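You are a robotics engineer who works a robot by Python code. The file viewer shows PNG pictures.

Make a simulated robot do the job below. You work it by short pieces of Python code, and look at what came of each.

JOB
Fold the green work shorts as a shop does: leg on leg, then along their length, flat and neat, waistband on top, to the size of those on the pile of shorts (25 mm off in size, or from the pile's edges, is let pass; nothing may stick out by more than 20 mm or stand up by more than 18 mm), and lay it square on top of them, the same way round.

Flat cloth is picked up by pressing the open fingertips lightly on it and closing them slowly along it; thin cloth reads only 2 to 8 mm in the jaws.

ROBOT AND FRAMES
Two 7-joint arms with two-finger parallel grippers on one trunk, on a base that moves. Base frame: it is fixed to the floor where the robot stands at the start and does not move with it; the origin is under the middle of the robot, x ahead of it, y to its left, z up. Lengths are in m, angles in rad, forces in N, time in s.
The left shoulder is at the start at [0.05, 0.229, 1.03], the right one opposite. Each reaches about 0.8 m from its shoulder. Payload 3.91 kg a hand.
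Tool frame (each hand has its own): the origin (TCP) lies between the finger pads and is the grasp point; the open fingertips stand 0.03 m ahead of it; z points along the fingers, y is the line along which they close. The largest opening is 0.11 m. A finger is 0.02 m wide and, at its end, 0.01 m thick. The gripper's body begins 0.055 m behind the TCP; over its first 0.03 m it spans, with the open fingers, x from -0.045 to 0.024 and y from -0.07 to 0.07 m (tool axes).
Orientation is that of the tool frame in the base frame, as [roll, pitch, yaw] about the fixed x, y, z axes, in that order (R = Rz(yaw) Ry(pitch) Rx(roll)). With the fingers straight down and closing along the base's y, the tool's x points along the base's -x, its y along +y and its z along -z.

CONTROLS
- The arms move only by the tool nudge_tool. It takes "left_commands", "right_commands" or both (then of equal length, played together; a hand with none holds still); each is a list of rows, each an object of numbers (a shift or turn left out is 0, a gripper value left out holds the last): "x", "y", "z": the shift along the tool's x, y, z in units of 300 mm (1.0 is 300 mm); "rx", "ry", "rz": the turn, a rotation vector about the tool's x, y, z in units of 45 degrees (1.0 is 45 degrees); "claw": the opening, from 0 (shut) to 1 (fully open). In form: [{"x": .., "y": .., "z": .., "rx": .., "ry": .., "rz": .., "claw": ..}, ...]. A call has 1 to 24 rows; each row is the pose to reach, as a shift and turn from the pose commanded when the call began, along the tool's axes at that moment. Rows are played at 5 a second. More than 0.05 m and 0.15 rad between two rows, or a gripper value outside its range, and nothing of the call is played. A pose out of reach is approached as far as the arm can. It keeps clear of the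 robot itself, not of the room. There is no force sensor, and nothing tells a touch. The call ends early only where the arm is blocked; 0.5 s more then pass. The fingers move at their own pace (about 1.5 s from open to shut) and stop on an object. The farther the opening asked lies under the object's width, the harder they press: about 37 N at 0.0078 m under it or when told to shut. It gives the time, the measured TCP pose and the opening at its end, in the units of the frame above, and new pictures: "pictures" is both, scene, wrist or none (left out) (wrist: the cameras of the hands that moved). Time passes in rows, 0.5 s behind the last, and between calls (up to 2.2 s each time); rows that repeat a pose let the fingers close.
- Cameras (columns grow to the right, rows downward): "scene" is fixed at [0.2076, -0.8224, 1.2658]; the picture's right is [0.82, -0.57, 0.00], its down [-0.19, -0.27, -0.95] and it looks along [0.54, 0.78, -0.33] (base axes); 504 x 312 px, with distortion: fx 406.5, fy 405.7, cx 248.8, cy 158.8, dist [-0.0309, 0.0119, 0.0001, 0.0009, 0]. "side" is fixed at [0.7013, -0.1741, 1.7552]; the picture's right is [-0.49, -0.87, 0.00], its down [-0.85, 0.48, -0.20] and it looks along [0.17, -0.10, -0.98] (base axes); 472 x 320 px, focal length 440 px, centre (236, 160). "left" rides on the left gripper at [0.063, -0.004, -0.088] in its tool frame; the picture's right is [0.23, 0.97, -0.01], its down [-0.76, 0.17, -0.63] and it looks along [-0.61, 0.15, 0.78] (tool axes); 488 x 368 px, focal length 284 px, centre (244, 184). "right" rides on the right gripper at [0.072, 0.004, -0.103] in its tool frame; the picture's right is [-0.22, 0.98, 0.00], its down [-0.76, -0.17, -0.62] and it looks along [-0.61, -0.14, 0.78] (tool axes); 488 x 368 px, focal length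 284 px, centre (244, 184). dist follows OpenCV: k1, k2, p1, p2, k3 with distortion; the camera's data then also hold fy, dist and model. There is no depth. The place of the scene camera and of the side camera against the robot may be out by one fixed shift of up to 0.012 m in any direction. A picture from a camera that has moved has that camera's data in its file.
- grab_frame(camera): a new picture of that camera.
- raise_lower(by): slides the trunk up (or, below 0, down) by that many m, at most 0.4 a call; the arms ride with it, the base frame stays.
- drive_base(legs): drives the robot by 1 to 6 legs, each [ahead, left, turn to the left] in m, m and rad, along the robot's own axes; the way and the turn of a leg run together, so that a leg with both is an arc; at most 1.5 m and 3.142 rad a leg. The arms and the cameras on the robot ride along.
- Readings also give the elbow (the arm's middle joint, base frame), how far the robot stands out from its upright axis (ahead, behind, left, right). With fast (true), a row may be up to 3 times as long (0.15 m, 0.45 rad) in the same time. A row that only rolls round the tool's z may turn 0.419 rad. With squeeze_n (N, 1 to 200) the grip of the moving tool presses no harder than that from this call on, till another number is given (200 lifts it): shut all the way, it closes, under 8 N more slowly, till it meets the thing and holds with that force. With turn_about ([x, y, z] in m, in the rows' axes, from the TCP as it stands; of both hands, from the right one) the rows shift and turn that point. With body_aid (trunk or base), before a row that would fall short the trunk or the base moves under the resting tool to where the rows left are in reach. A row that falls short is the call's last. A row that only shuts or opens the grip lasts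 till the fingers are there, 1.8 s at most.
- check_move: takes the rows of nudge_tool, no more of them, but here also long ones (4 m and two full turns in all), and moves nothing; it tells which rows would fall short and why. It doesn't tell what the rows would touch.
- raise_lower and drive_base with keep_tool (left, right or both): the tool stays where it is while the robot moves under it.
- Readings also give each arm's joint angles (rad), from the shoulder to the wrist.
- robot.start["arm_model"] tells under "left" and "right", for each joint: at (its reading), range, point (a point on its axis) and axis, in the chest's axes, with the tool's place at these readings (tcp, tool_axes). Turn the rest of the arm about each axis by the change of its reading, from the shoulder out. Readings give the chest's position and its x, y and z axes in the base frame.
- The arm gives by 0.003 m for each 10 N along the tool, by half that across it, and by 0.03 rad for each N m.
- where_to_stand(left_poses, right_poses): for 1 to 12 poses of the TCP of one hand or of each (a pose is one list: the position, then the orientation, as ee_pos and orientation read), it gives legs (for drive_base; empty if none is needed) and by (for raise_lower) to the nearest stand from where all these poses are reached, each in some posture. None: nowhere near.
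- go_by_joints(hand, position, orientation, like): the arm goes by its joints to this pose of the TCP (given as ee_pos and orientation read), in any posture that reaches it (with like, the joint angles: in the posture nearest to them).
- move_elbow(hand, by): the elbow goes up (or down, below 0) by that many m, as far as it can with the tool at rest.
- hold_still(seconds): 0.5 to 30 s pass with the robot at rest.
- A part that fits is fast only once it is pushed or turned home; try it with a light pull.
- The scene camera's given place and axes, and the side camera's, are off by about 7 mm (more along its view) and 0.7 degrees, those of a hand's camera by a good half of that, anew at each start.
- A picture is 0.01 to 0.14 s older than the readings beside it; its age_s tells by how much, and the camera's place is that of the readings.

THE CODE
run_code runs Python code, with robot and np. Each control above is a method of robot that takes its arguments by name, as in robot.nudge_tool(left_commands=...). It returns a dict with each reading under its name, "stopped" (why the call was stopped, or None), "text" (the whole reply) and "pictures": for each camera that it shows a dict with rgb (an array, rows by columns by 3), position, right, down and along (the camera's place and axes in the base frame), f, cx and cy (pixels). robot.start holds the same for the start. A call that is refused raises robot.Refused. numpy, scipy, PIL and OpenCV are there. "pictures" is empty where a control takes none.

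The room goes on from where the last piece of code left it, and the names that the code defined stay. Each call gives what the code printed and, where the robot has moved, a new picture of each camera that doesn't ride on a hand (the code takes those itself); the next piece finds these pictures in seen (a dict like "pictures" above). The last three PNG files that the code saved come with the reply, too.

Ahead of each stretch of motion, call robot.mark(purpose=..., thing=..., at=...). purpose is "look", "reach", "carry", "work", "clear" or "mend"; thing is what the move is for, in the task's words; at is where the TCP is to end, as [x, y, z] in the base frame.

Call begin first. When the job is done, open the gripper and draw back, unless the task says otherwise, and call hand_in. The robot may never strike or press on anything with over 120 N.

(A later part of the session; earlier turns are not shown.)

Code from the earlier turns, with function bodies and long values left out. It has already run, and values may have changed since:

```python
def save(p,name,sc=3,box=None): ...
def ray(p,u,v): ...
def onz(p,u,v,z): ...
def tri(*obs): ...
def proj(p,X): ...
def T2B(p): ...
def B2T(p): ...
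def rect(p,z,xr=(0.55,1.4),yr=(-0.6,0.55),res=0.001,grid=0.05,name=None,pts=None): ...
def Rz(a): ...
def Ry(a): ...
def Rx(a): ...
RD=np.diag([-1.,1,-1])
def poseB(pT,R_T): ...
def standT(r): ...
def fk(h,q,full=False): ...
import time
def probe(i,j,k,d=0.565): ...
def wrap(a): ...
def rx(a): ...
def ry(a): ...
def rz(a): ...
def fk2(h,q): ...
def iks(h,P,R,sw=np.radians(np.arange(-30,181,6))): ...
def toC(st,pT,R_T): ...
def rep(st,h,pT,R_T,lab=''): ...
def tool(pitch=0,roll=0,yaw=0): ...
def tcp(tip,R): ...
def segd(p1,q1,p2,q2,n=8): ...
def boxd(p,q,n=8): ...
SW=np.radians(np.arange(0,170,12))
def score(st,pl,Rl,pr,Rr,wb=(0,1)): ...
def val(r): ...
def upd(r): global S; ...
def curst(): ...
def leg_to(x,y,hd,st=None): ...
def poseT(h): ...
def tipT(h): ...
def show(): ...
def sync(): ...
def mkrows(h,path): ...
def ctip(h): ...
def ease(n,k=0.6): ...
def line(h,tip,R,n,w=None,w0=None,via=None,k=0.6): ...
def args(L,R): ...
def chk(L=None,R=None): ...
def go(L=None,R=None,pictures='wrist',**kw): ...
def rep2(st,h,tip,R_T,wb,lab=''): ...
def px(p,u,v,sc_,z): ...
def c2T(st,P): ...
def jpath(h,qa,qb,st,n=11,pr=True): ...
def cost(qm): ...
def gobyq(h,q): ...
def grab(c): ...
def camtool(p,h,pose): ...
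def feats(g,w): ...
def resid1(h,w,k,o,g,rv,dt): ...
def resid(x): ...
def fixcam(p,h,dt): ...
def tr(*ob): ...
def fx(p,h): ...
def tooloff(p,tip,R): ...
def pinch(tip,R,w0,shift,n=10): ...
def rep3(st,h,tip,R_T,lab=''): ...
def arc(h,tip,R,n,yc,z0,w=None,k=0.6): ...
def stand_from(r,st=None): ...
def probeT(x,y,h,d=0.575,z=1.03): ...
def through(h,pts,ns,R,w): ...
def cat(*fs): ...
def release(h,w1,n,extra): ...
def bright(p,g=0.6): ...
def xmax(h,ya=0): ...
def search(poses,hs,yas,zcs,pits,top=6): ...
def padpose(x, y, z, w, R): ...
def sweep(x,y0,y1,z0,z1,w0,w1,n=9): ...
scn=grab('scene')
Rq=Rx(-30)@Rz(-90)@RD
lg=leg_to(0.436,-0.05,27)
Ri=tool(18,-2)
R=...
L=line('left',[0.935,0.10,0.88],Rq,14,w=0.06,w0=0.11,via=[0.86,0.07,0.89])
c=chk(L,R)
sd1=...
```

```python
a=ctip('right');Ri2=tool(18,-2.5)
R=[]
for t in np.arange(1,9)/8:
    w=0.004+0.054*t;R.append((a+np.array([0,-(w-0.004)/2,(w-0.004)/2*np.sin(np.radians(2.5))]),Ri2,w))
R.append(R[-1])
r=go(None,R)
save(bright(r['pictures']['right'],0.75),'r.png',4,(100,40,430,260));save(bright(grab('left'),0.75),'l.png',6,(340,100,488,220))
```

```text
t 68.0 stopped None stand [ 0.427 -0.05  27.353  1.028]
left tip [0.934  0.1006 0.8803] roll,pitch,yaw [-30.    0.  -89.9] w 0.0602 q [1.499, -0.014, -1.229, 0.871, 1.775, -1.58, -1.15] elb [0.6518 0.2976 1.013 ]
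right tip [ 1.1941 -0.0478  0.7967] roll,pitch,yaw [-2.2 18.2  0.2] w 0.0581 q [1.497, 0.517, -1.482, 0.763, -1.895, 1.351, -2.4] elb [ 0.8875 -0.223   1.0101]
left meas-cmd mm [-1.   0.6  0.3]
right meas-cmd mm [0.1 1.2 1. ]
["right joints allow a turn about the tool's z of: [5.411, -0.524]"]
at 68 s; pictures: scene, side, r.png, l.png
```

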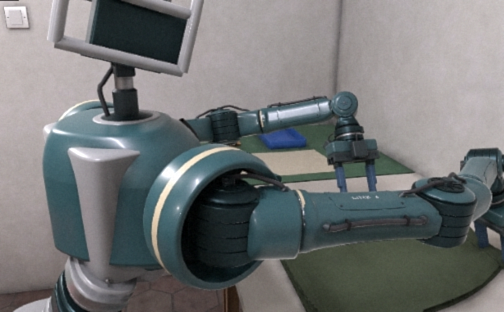

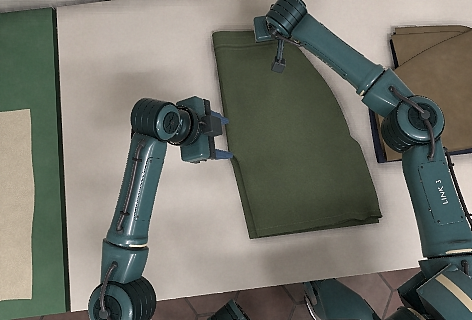

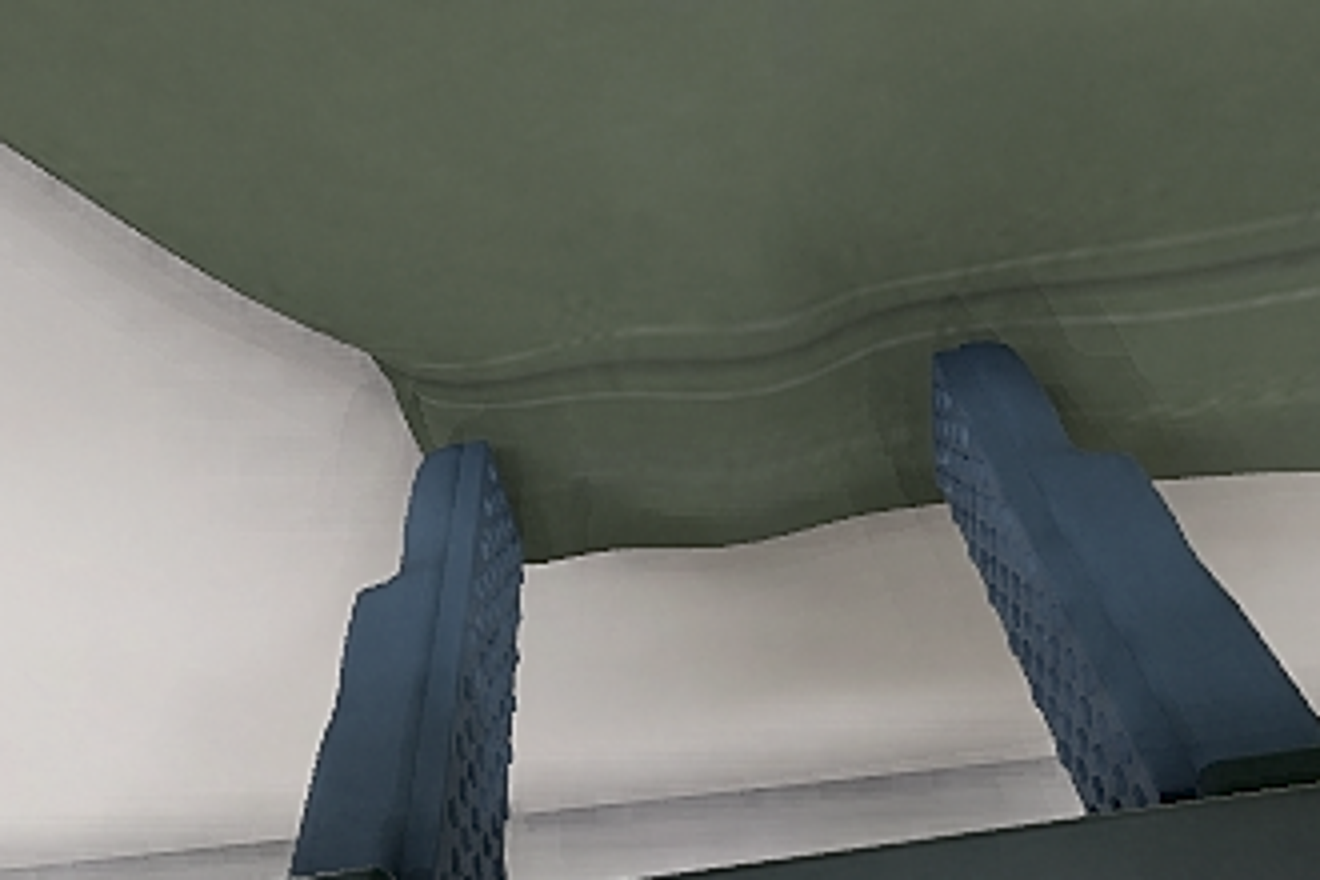

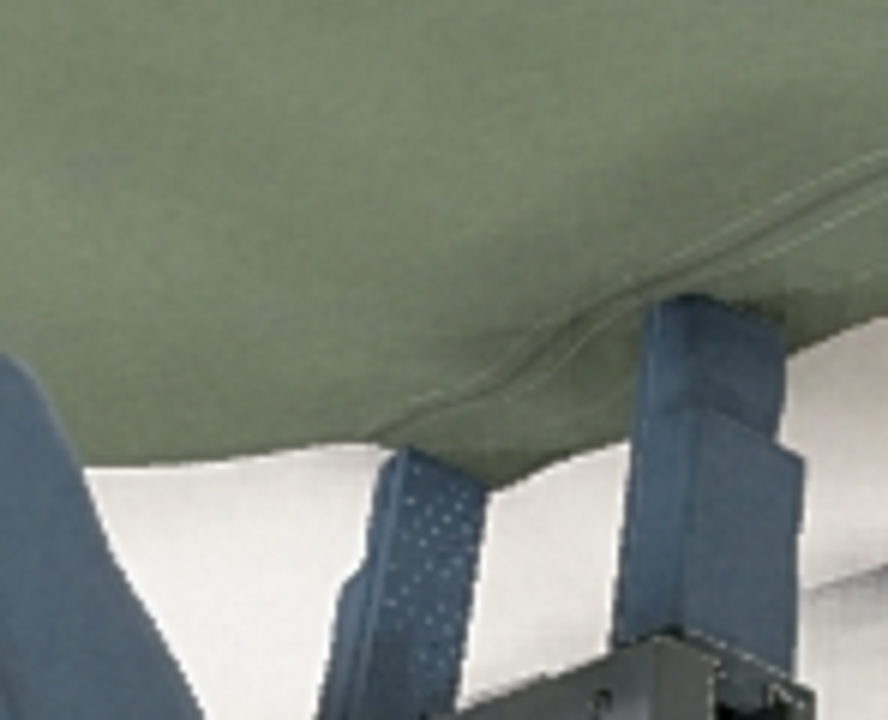

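```python
robot.mark(purpose='reach',thing='green work shorts, both ends of the cross-fold line',at=list(map(float,T2B(tcp([0.94,-0.158,0.794],Rq)))))
R=cat(lambda:('right',line('right',ctip('right')+[-0.003,0,0.03],Ri2,2,w=0.058,k=0.2)),lambda:('right',line('right',[0.94,-0.155,0.835],Rq,15,w=0.058,via=[1.08,-0.10,0.93],k=0.4)))
L=line('left',[0.937,0.064,0.83],Rq,17,w=0.058)
c=chk(L,R)
if 'every row' in c['text']:
    r=go(L,R);C2=r['pictures']
    sd1=grab('side');rect(sd1,0.785,name='rect.png',xr=(0.6,1.3),yr=(-0.35,0.3),res=0.0007)
    save(bright(r['pictures']['left'],0.75),'l.png',2.5);save(bright(r['pictures']['right'],0.75),'r.png',2.5)
```

```text
every row is in reach
t 72.4 stopped None stand [ 0.428 -0.05  27.353  1.028]
left tip [0.9369 0.0641 0.8302] roll,pitch,yaw [-29.9   0.1 -89.9] w 0.0577 q [1.428, -0.07, -1.295, 0.873, 1.751, -1.471, -1.138] elb [0.6569 0.2801 0.9901]
right tip [ 0.9399 -0.1545  0.8353] roll,pitch,yaw [-30.2   0.2 -90.1] w 0.0581 q [1.943, 0.824, -2.068, 1.813, -1.477, 1.822, -0.192] elb [ 0.8639 -0.3259  1.0999]
left meas-cmd mm [-0.1  0.1  0.2]
right meas-cmd mm [-0.1  0.5  0.3]
["left joints allow a turn about the tool's z of: [1.745, -4.189]", "right joints allow a turn about the tool's z of: [3.142, -2.793]"]
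at 72 s; pictures: scene, side, rect.png, l.png, r.png
```

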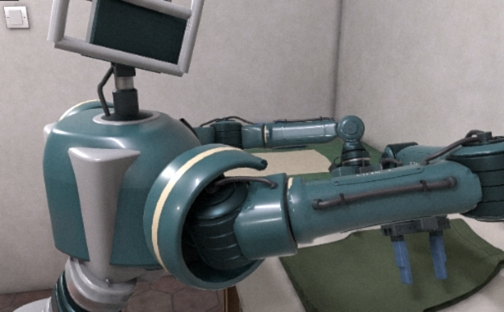

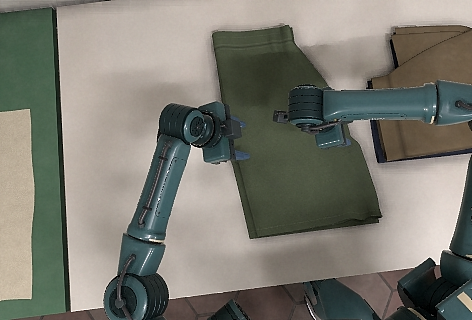

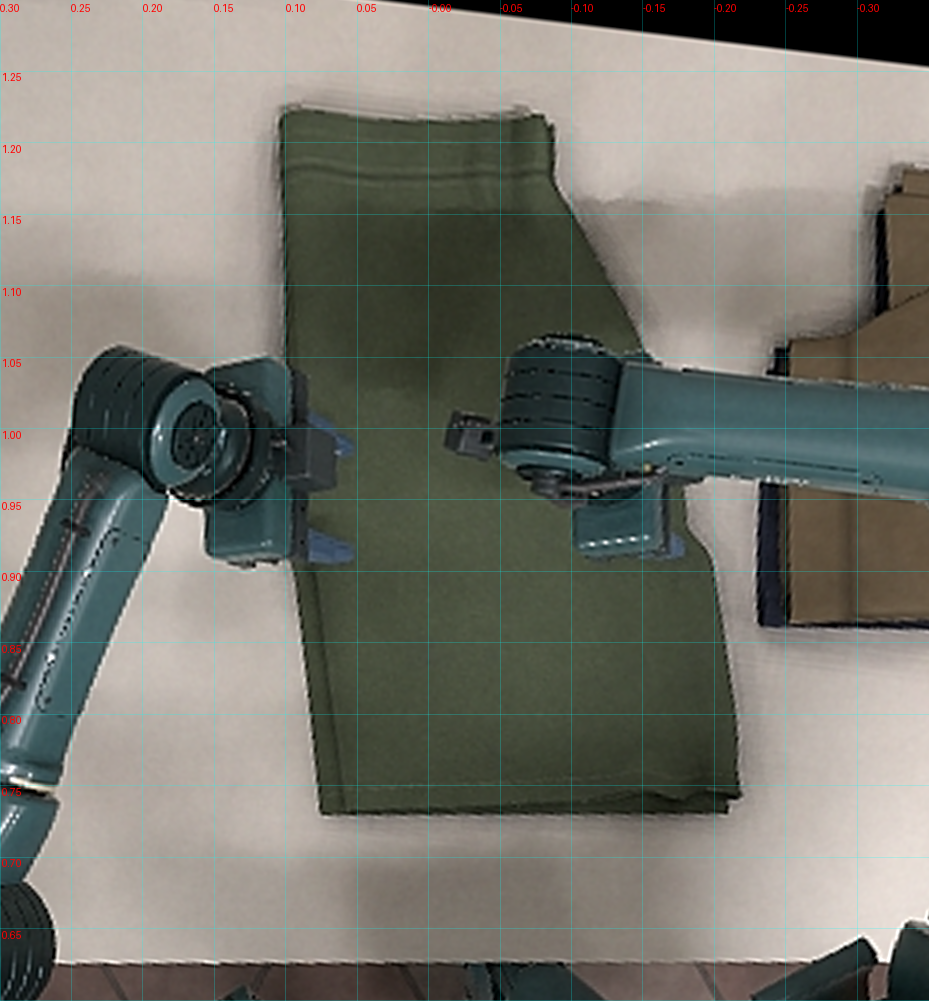

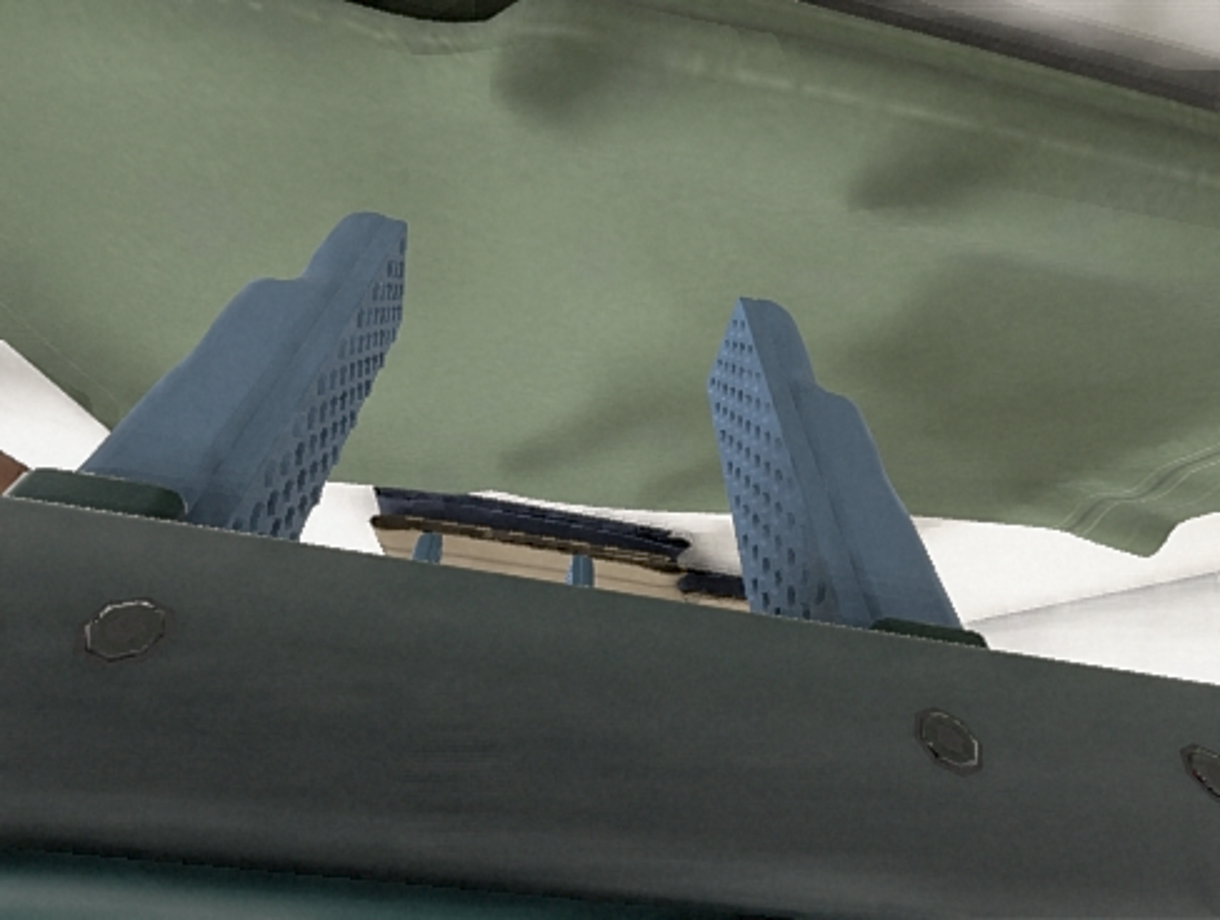

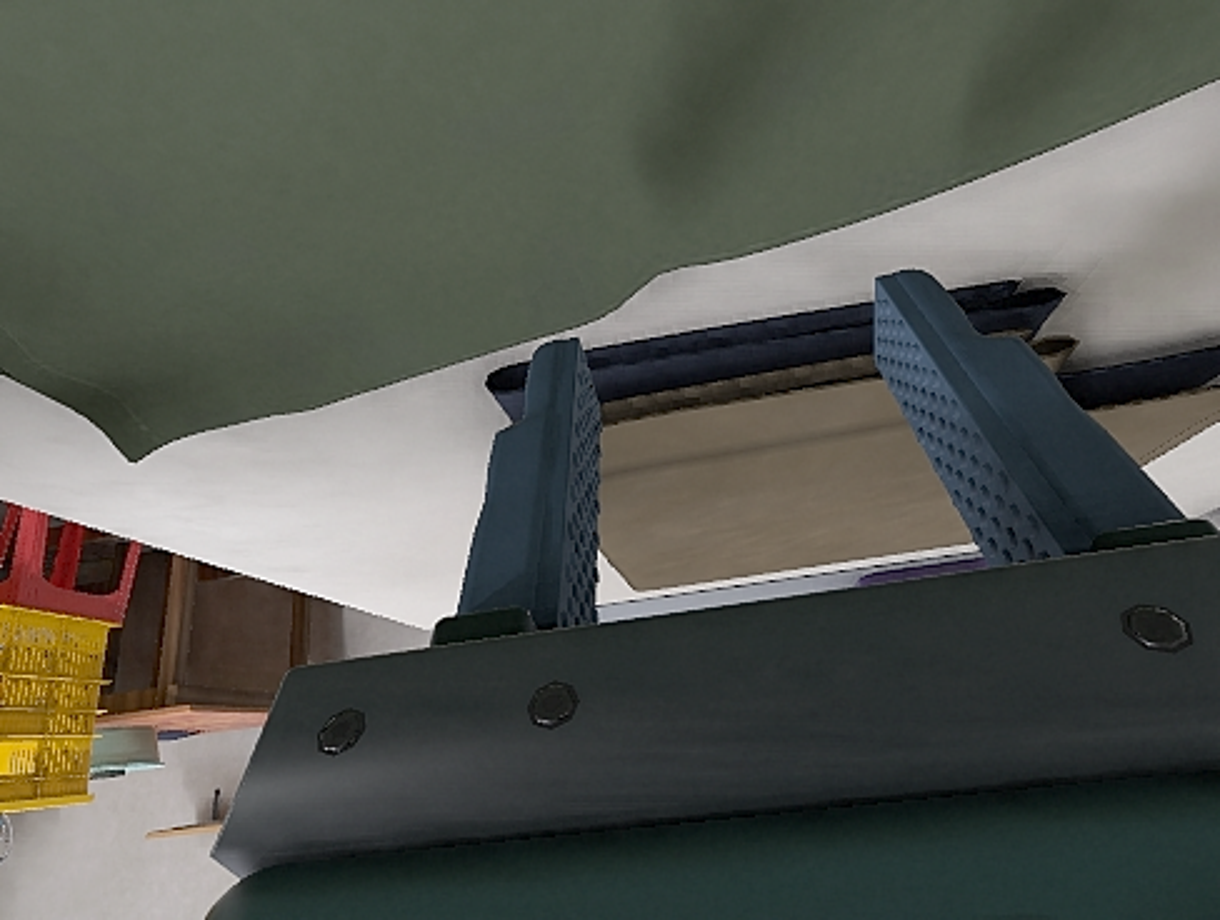

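```python
c2r=fx(C2['right'],'right');c2l=fx(C2['left'],'left')
print('edge',[px(c2r,u,v,2.5,0.793) for u,v in [(662,272),(900,203),(1220,80)]])
print('left edge',[px(c2l,u,v,2.5,0.792) for u,v in [(490,20),(520,3),(1000,85)]])
o,d=ray(c2r,100/2.5,620/2.5);print('stool ray',B2T(o),B2T(d))
L=line('left',[0.937,0.062,0.7865],Rq,5,w=0.058,k=0.9)
R=line('right',[0.940,-0.158,0.7905],Rq,5,w=0.058,k=0.9)
r=go(L,R)
save(bright(r['pictures']['left'],0.75),'l.png',2.5);save(bright(r['pictures']['right'],0.75),'r.png',2.5)
```

```text
edge [array([ 0.9269, -0.1813,  0.793 ]), array([ 0.9882, -0.174 ,  0.793 ]), array([ 1.0514, -0.156 ,  0.793 ])]
left edge [array([0.9156, 0.0897, 0.792 ]), array([0.9203, 0.0941, 0.792 ]), array([1.002 , 0.1032, 0.792 ])]
stool ray [ 0.9307 -0.0198  0.91  ] [-0.6997 -0.6872 -0.1954]
t 73.8 stopped None stand [ 0.427 -0.05  27.353  1.028]
left tip [0.936  0.0617 0.7873] roll,pitch,yaw [-29.9   0.1 -89.9] w 0.0577 q [1.353, -0.077, -1.314, 0.857, 1.707, -1.417, -1.175] elb [0.6544 0.2758 0.967 ]
right tip [ 0.9403 -0.1572  0.7923] roll,pitch,yaw [-30.3   0.1 -90.2] w 0.0581 q [1.854, 0.819, -2.094, 1.803, -1.543, 1.745, -0.169] elb [ 0.8696 -0.3212  1.0809]
left meas-cmd mm [-1.  -0.3  0.8]
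right meas-cmd mm [0.3 0.8 1.8]
["left joints allow a turn about the tool's z of: [1.745, -4.189]", "right joints allow a turn about the tool's z of: [3.142, -2.793]"]
at 74 s; pictures: scene, side, l.png, r.png
```

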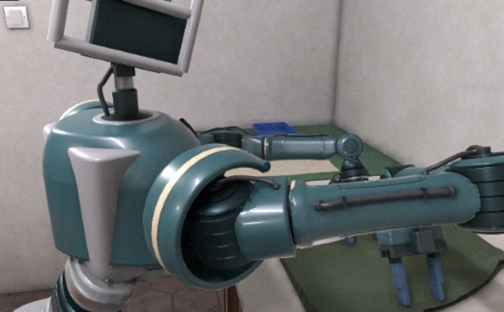

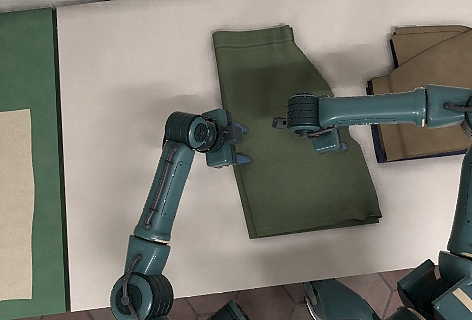

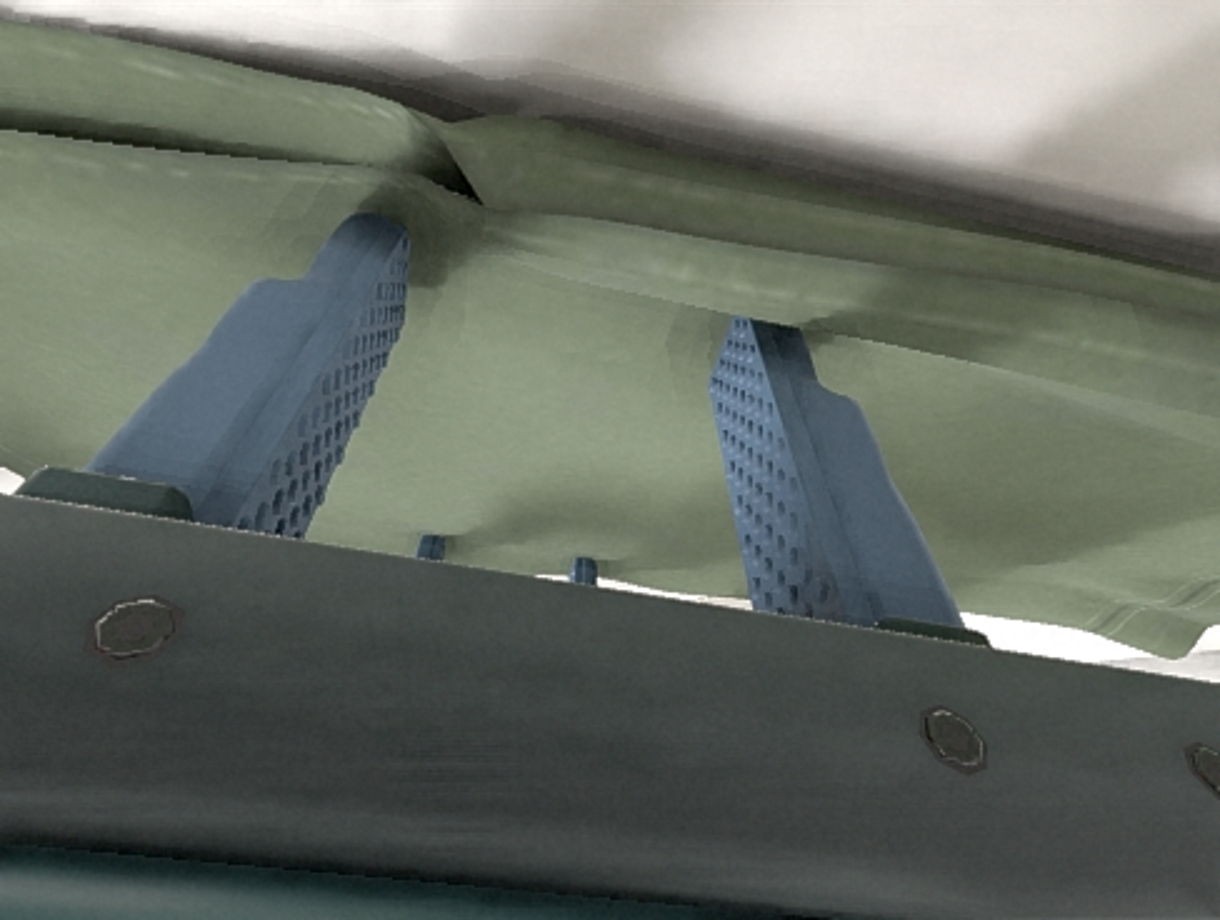

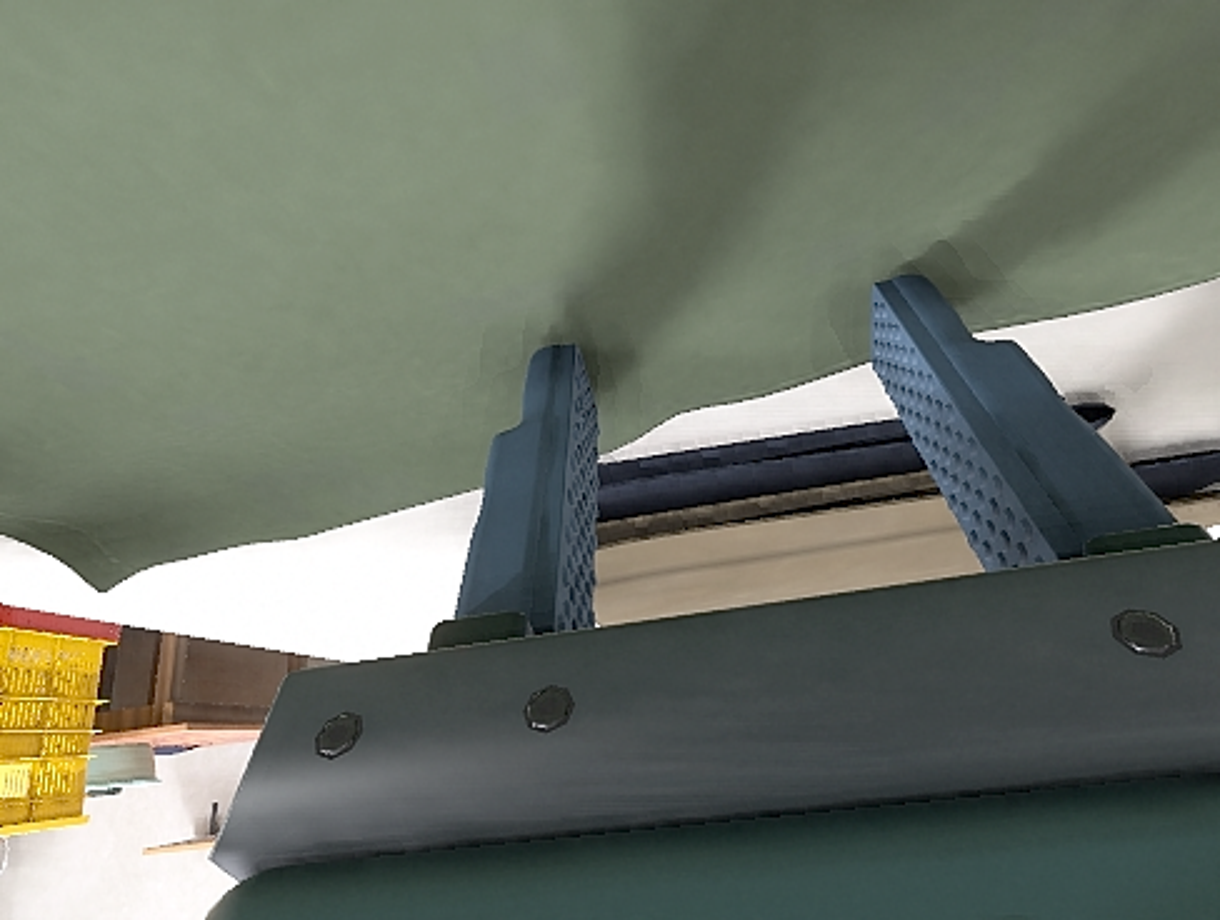

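```python
robot.mark(purpose='work',thing='green work shorts, pinch the cross-fold line',at=list(map(float,T2B(tcp([0.94,-0.158,0.789],Rq)))))
L=pinch([0.937,0.062,0.7842],Rq,0.058,[0,0,0],13)
R=pinch([0.940,-0.158,0.7892],Rq,0.058,[0,0,0],13)
r=go(L,R)
sd1=grab('side');rect(sd1,0.785,name='rect.png',xr=(0.6,1.3),yr=(-0.35,0.3),res=0.0007)
save(bright(r['pictures']['left'],0.75),'l.png',2.5);save(bright(r['pictures']['right'],0.75),'r.png',2.5)
```

```text
t 84.1 stopped None stand [ 0.427 -0.05  27.353  1.028]
left tip [0.9355 0.0615 0.7867] roll,pitch,yaw [-30.3  -0.1 -90. ] w 0.0077 q [1.349, -0.08, -1.309, 0.848, 1.709, -1.422, -1.183] elb [0.6547 0.275  0.9658]
right tip [ 0.9399 -0.1574  0.7922] roll,pitch,yaw [-30.2   0.2 -90.3] w 0.0063 q [1.852, 0.822, -2.091, 1.805, -1.543, 1.745, -0.169] elb [ 0.8699 -0.3221  1.0809]
left meas-cmd mm [-1.5 -0.5  2.5]
right meas-cmd mm [-0.1  0.6  3. ]
["left joints allow a turn about the tool's z of: [1.745, -4.189]", "right joints allow a turn about the tool's z of: [3.142, -2.793]"]
at 84 s; pictures: scene, side, rect.png, l.png, r.png
```

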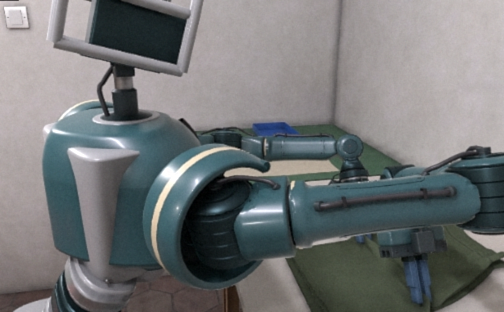

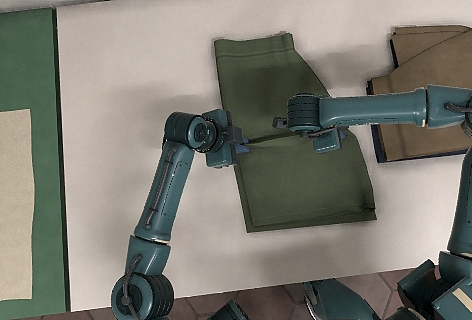

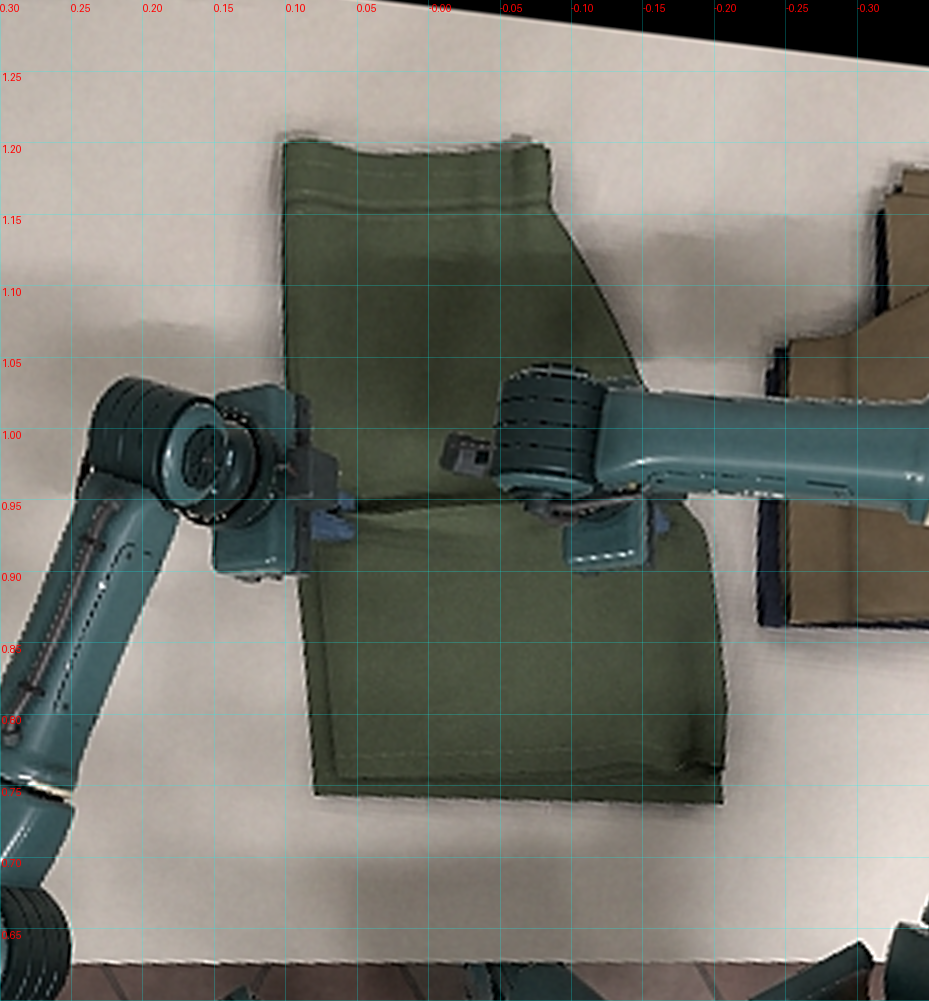

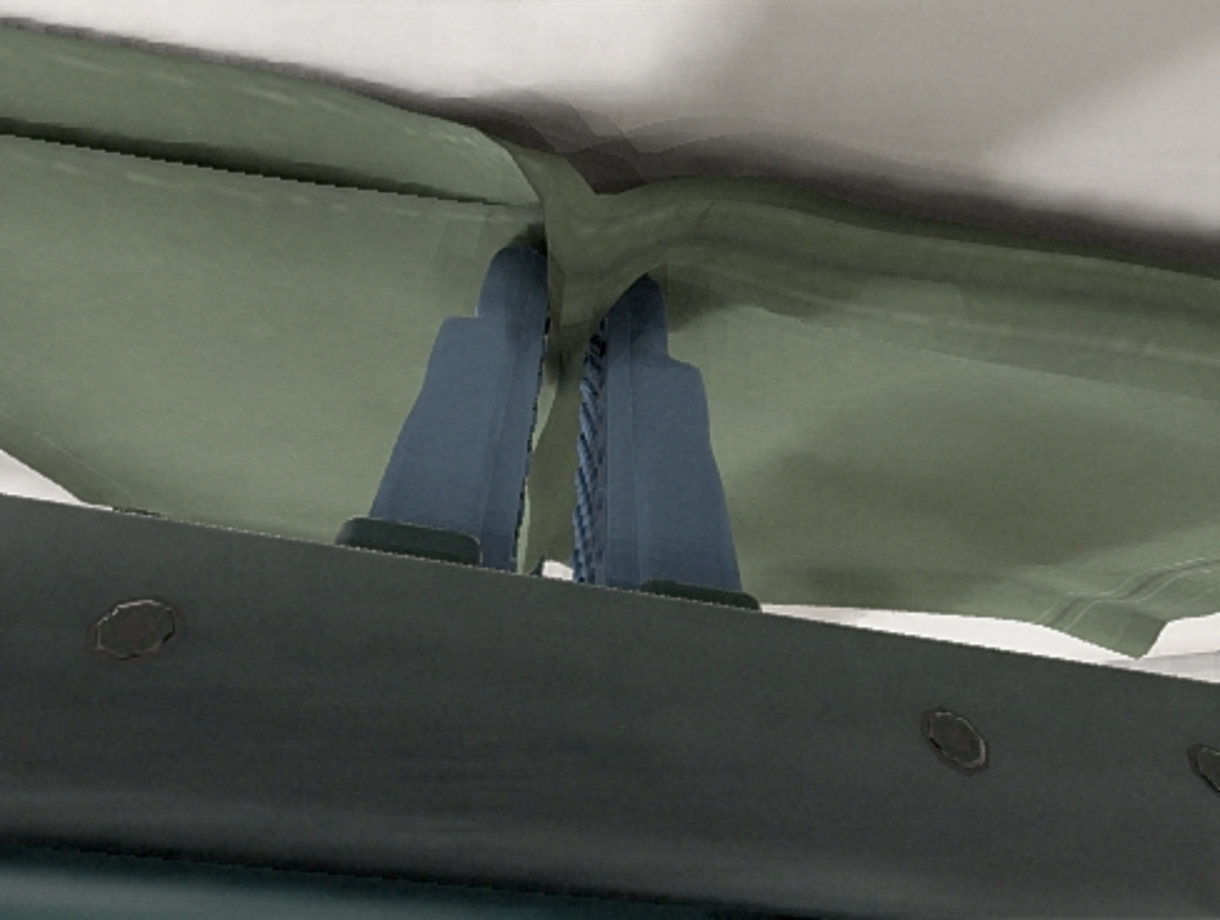

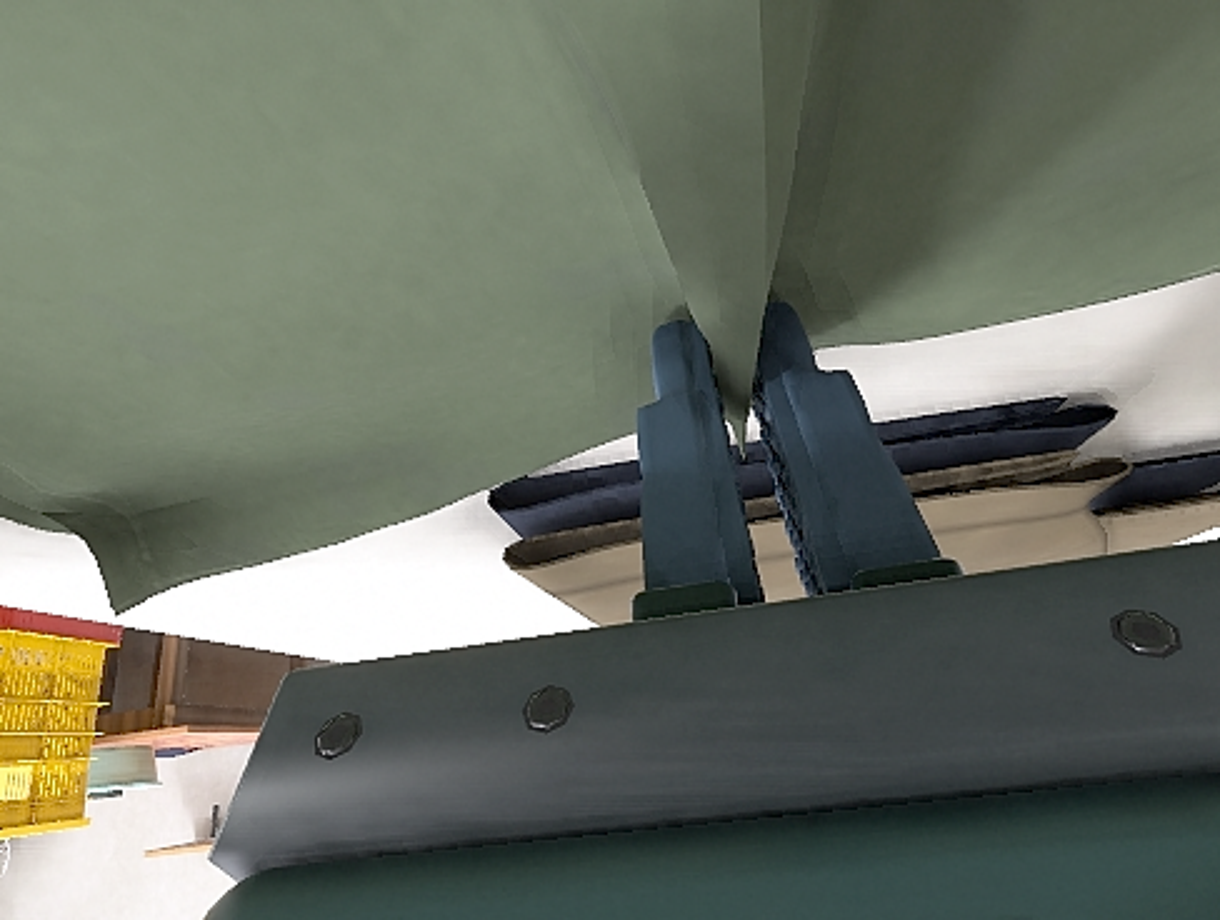

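```python
def score2(st,tl,Rl,tr_,Rr):
    PL,RL_=toC(st,tcp(tl,Rl),Rl);PR,RR_=toC(st,tcp(tr_,Rr),Rr)
    dl,ol=iks('left',PL,RL_,SW);dr,orr=iks('right',PR,RR_,SW)
    ol=[o for o in ol if o[1]==0 and o[4][2]+st[3]>0.9 and o[2][1]<1.57];orr=[o for o in orr if o[1]==1 and o[4][2]+st[3]>0.93 and o[2][1]<1.57]
    if not ol or not orr: return None
    a=max(ol,key=lambda o:o[3]);b=max(orr,key=lambda o:o[3]);SR=np.array([0.05,-0.229,0])
    cl=min(segd(*x,*y) for x in [(a[4],a[5]),(a[5],PL)] for y in [(SR,b[4]),(b[4],b[5]),(b[5],PR)])
    return dict(dl=round(dl,3),dr=round(dr,3),ml=round(a[3],2),mr=round(b[3],2),cl=round(cl,3),cb=0.2)
def search2(poses,hs,yas,zcs,pit=(32,32),top=4):
    res=[]
    for h in hs:
      for ya in yas:
        for zc in zcs:
            st=(xmax(h,ya),ya,h,zc);vs=[]
            for y,z,roll in poses:
                r=score2(st,[0.90,y,z],tool(pit[0],roll),[1.12,y,z],tool(pit[1],roll));vs.append(r)
                if r is None:break
            v=min(val(r) for r in vs)
            if v>-9:res.append((round(float(v),2),h,round(float(st[0]),3),round(float(ya),3),zc,vs))
    res.sort(key=lambda x:-x[0])
    for x in res[:top]:print(x[:5],[tuple(float(v) for v in r.values())[:5] for r in x[5]])
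    return res
t0=time.time()
for r0_,mid in [(20,(-0.33,0.97,25)),(30,(-0.33,0.97,30)),(30,(-0.38,0.925,30)),(35,(-0.38,0.925,25)),(40,(-0.40,0.905,25))]:
    print('start roll',r0_,'mid',mid)
    search2([(-0.215,1.085,r0_),mid],(20,27,34,41),np.arange(-0.6,-0.25,0.025),(1.1,1.17),top=3)
    print(' second');search2([mid,(-0.488,0.83,42)],(20,27,34,41),np.arange(-0.8,-0.45,0.025),(1.03,1.1),top=3)
print(time.time()-t0)
```

```text
start roll 20 mid (-0.33, 0.97, 25)
(1.05, 27, 0.441, -0.4, 1.17) [(0.425, 0.521, 0.51, 0.82, 0.183), (0.467, 0.45, 0.16, 0.82, 0.186)]
(1.02, 20, 0.452, -0.4, 1.17) [(0.39, 0.54, 0.62, 0.65, 0.181), (0.436, 0.467, 0.26, 0.84, 0.186)]
(1.02, 20, 0.452, -0.375, 1.17) [(0.398, 0.525, 0.58, 0.74, 0.181), (0.451, 0.457, 0.21, 0.85, 0.185)]
 second
start roll 30 mid (-0.33, 0.97, 30)
(1.08, 20, 0.452, -0.4, 1.17) [(0.396, 0.521, 0.51, 0.76, 0.185), (0.445, 0.462, 0.21, 0.83, 0.186)]
(1.08, 27, 0.432, -0.425, 1.17) [(0.433, 0.523, 0.48, 0.86, 0.185), (0.47, 0.463, 0.18, 0.82, 0.187)]
(1.07, 20, 0.452, -0.375, 1.17) [(0.406, 0.507, 0.45, 0.84, 0.185), (0.46, 0.453, 0.16, 0.85, 0.185)]
 second
start roll 30 mid (-0.38, 0.925, 30)
(1.0, 20, 0.432, -0.425, 1.17) [(0.407, 0.552, 0.52, 0.64, 0.181), (0.482, 0.478, 0.15, 0.82, 0.183)]
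(0.92, 20, 0.432, -0.425, 1.1) [(0.426, 0.566, 0.58, 0.59, 0.175), (0.475, 0.471, 0.15, 0.85, 0.179)]
(0.63, 20, 0.409, -0.45, 1.17) [(0.423, 0.584, 0.57, 0.48, 0.17), (0.487, 0.507, 0.21, 0.86, 0.18)]
 second
(-0.23, 20, 0.347, -0.575, 1.1) [(0.485, 0.61, 0.46, 0.37, 0.122), (0.556, 0.57, 0.05, 0.74, 0.141)]
start roll 35 mid (-0.38, 0.925, 25)
(1.05, 20, 0.432, -0.425, 1.17) [(0.41, 0.543, 0.51, 0.69, 0.183), (0.473, 0.482, 0.2, 0.81, 0.183)]
(0.98, 20, 0.432, -0.425, 1.1) [(0.427, 0.556, 0.54, 0.65, 0.179), (0.467, 0.476, 0.2, 0.86, 0.181)]
(0.92, 20, 0.409, -0.45, 1.17) [(0.424, 0.575, 0.5, 0.55, 0.175), (0.478, 0.511, 0.25, 0.86, 0.179)]
 second
start roll 40 mid (-0.4, 0.905, 25)
(0.97, 20, 0.409, -0.45, 1.17) [(0.426, 0.567, 0.49, 0.6, 0.178), (0.492, 0.508, 0.19, 0.85, 0.179)]
(0.93, 20, 0.432, -0.425, 1.1) [(0.428, 0.547, 0.47, 0.7, 0.182), (0.479, 0.47, 0.14, 0.85, 0.181)]
(0.93, 20, 0.432, -0.425, 1.17) [(0.413, 0.535, 0.47, 0.74, 0.184), (0.488, 0.479, 0.14, 0.78, 0.182)]
 second
(-0.13, 20, 0.347, -0.575, 1.1) [(0.488, 0.607, 0.46, 0.42, 0.128), (0.556, 0.57, 0.05, 0.74, 0.141)]
(-0.17, 20, 0.347, -0.575, 1.03) [(0.489, 0.608, 0.45, 0.4, 0.125), (0.543, 0.558, 0.07, 0.84, 0.148)]
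7.335992813110352
at 84 s; pictures: none, as the robot has not moved
```

```python
t0=time.time()
for pit in [(38,38),(42,42)]:
  for r0_,mid,re in [(40,(-0.39,0.92,35),35),(40,(-0.41,0.90,35),40),(40,(-0.43,0.885,30),40)]:
    print('pit',pit,'start roll',r0_,'mid',mid,'end',re)
    search2([(-0.215,1.085,r0_),mid],(13,20,27,34),np.arange(-0.575,-0.35,0.025),(1.07,1.12),pit,top=2)
    print(' second');search2([mid,(-0.488,0.83,re)],(13,20,27,34,41),np.arange(-0.75,-0.45,0.025),(1.07,1.12),pit,top=3)
print(time.time()-t0)
```

```text
pit (38, 38) start roll 40 mid (-0.39, 0.92, 35) end 35
(0.85, 13, 0.432, -0.425, 1.12) [(0.375, 0.558, 0.5, 0.51, 0.171), (0.453, 0.48, 0.19, 0.74, 0.173)]
(0.85, 20, 0.409, -0.45, 1.12) [(0.413, 0.562, 0.53, 0.6, 0.171), (0.476, 0.481, 0.16, 0.72, 0.173)]
 second
(0.68, 20, 0.355, -0.55, 1.07) [(0.474, 0.567, 0.39, 0.71, 0.161), (0.526, 0.539, 0.11, 0.88, 0.163)]
(0.67, 20, 0.355, -0.55, 1.12) [(0.477, 0.57, 0.39, 0.7, 0.162), (0.538, 0.55, 0.1, 0.85, 0.162)]
(0.63, 13, 0.376, -0.5, 1.07) [(0.451, 0.555, 0.37, 0.7, 0.16), (0.516, 0.532, 0.13, 0.87, 0.158)]
pit (38, 38) start roll 40 mid (-0.41, 0.9, 35) end 40
(0.8, 13, 0.432, -0.425, 1.07) [(0.391, 0.568, 0.47, 0.48, 0.168), (0.464, 0.471, 0.15, 0.82, 0.172)]
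(0.8, 13, 0.432, -0.425, 1.12) [(0.375, 0.558, 0.5, 0.51, 0.171), (0.47, 0.477, 0.12, 0.71, 0.173)]
 second
(0.7, 27, 0.339, -0.625, 1.07) [(0.498, 0.58, 0.38, 0.72, 0.162), (0.536, 0.549, 0.12, 0.84, 0.169)]
(0.63, 20, 0.347, -0.575, 1.07) [(0.479, 0.576, 0.39, 0.67, 0.158), (0.528, 0.551, 0.14, 0.88, 0.161)]
(0.63, 27, 0.339, -0.625, 1.12) [(0.503, 0.584, 0.37, 0.69, 0.163), (0.548, 0.561, 0.1, 0.8, 0.168)]
pit (38, 38) start roll 40 mid (-0.43, 0.885, 30) end 40
(0.85, 13, 0.432, -0.425, 1.12) [(0.375, 0.558, 0.5, 0.51, 0.171), (0.476, 0.476, 0.13, 0.7, 0.172)]
(0.8, 13, 0.432, -0.425, 1.07) [(0.391, 0.568, 0.47, 0.48, 0.168), (0.469, 0.47, 0.14, 0.81, 0.17)]
 second
(0.68, 27, 0.339, -0.625, 1.07) [(0.5, 0.576, 0.36, 0.74, 0.161), (0.536, 0.549, 0.12, 0.84, 0.169)]
(0.67, 27, 0.339, -0.625, 1.12) [(0.506, 0.581, 0.35, 0.72, 0.162), (0.548, 0.561, 0.1, 0.8, 0.168)]
(0.62, 20, 0.347, -0.575, 1.07) [(0.482, 0.574, 0.39, 0.7, 0.157), (0.528, 0.551, 0.14, 0.88, 0.161)]
pit (42, 42) start roll 40 mid (-0.39, 0.92, 35) end 35
(0.73, 13, 0.432, -0.425, 1.12) [(0.36, 0.55, 0.51, 0.52, 0.164), (0.442, 0.471, 0.21, 0.58, 0.164)]
(0.73, 13, 0.46, -0.4, 1.07) [(0.362, 0.525, 0.42, 0.62, 0.164), (0.435, 0.433, 0.12, 0.64, 0.164)]
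 second
(0.73, 34, 0.338, -0.65, 1.07) [(0.504, 0.57, 0.36, 0.78, 0.164), (0.534, 0.53, 0.11, 0.6, 0.164)]
(0.72, 27, 0.342, -0.6, 1.12) [(0.487, 0.57, 0.41, 0.74, 0.163), (0.537, 0.545, 0.12, 0.55, 0.164)]
(0.7, 20, 0.355, -0.55, 1.12) [(0.465, 0.563, 0.42, 0.71, 0.162), (0.528, 0.543, 0.14, 0.61, 0.164)]
pit (42, 42) start roll 40 mid (-0.41, 0.9, 35) end 40
(0.73, 13, 0.432, -0.425, 1.12) [(0.36, 0.55, 0.51, 0.52, 0.164), (0.459, 0.469, 0.14, 0.52, 0.164)]
(0.73, 20, 0.409, -0.45, 1.12) [(0.399, 0.555, 0.52, 0.6, 0.164), (0.479, 0.469, 0.14, 0.51, 0.164)]
 second
(0.73, 34, 0.338, -0.675, 1.07) [(0.505, 0.573, 0.37, 0.76, 0.164), (0.532, 0.538, 0.14, 0.54, 0.164)]
(0.73, 34, 0.338, -0.675, 1.12) [(0.511, 0.579, 0.36, 0.69, 0.164), (0.545, 0.551, 0.12, 0.41, 0.164)]
(0.7, 20, 0.355, -0.55, 1.07) [(0.47, 0.551, 0.37, 0.79, 0.162), (0.523, 0.529, 0.11, 0.67, 0.163)]
pit (42, 42) start roll 40 mid (-0.43, 0.885, 30) end 40
(0.73, 13, 0.432, -0.425, 1.12) [(0.36, 0.55, 0.51, 0.52, 0.164), (0.466, 0.468, 0.15, 0.54, 0.164)]
(0.73, 20, 0.409, -0.45, 1.12) [(0.399, 0.555, 0.52, 0.6, 0.164), (0.486, 0.468, 0.12, 0.53, 0.164)]
 second
(0.73, 34, 0.338, -0.675, 1.12) [(0.513, 0.575, 0.34, 0.67, 0.164), (0.545, 0.551, 0.12, 0.41, 0.164)]
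(0.72, 34, 0.338, -0.675, 1.07) [(0.506, 0.569, 0.35, 0.74, 0.163), (0.532, 0.538, 0.14, 0.54, 0.164)]
(0.7, 27, 0.339, -0.625, 1.12) [(0.495, 0.575, 0.39, 0.72, 0.162), (0.537, 0.555, 0.15, 0.52, 0.164)]
7.891565322875977
at 84 s; pictures: none, as the robot has not moved
```

```python
st=curst();print(probeT(st[0],st[1],st[2],z=1.13))
robot.mark(purpose='work',thing='green work shorts, lift at the fold line so they fold along their length',at=list(map(float,T2B(tcp([0.94,-0.158,1.08],Rq)))))
r=upd(robot.raise_lower(by=0.06));show();sync()
sd1=grab('side');rect(sd1,0.785,name='rect.png',xr=(0.6,1.3),yr=(-0.35,0.3),res=0.0007)
save(bright(grab('left'),0.75),'l.png',2.5);save(bright(grab('scene'),0.7),'s.png',5,(260,190,504,312))
```

```text
None
t 85.5 stopped None stand [ 0.428 -0.05  27.353  1.087]
left tip [0.9361 0.0617 0.843 ] roll,pitch,yaw [-30.1  -0.2 -89.9] w 0.0077 q [1.361, -0.077, -1.339, 0.848, 1.735, -1.407, -1.183] elb [0.6553 0.2763 1.0269]
right tip [ 0.9402 -0.1574  0.8486] roll,pitch,yaw [-30.   -0.  -90.2] w 0.0046 q [1.862, 0.817, -2.11, 1.805, -1.536, 1.731, -0.169] elb [ 0.8697 -0.321   1.1412]
at 86 s; pictures: scene, side, rect.png, l.png, s.png
```

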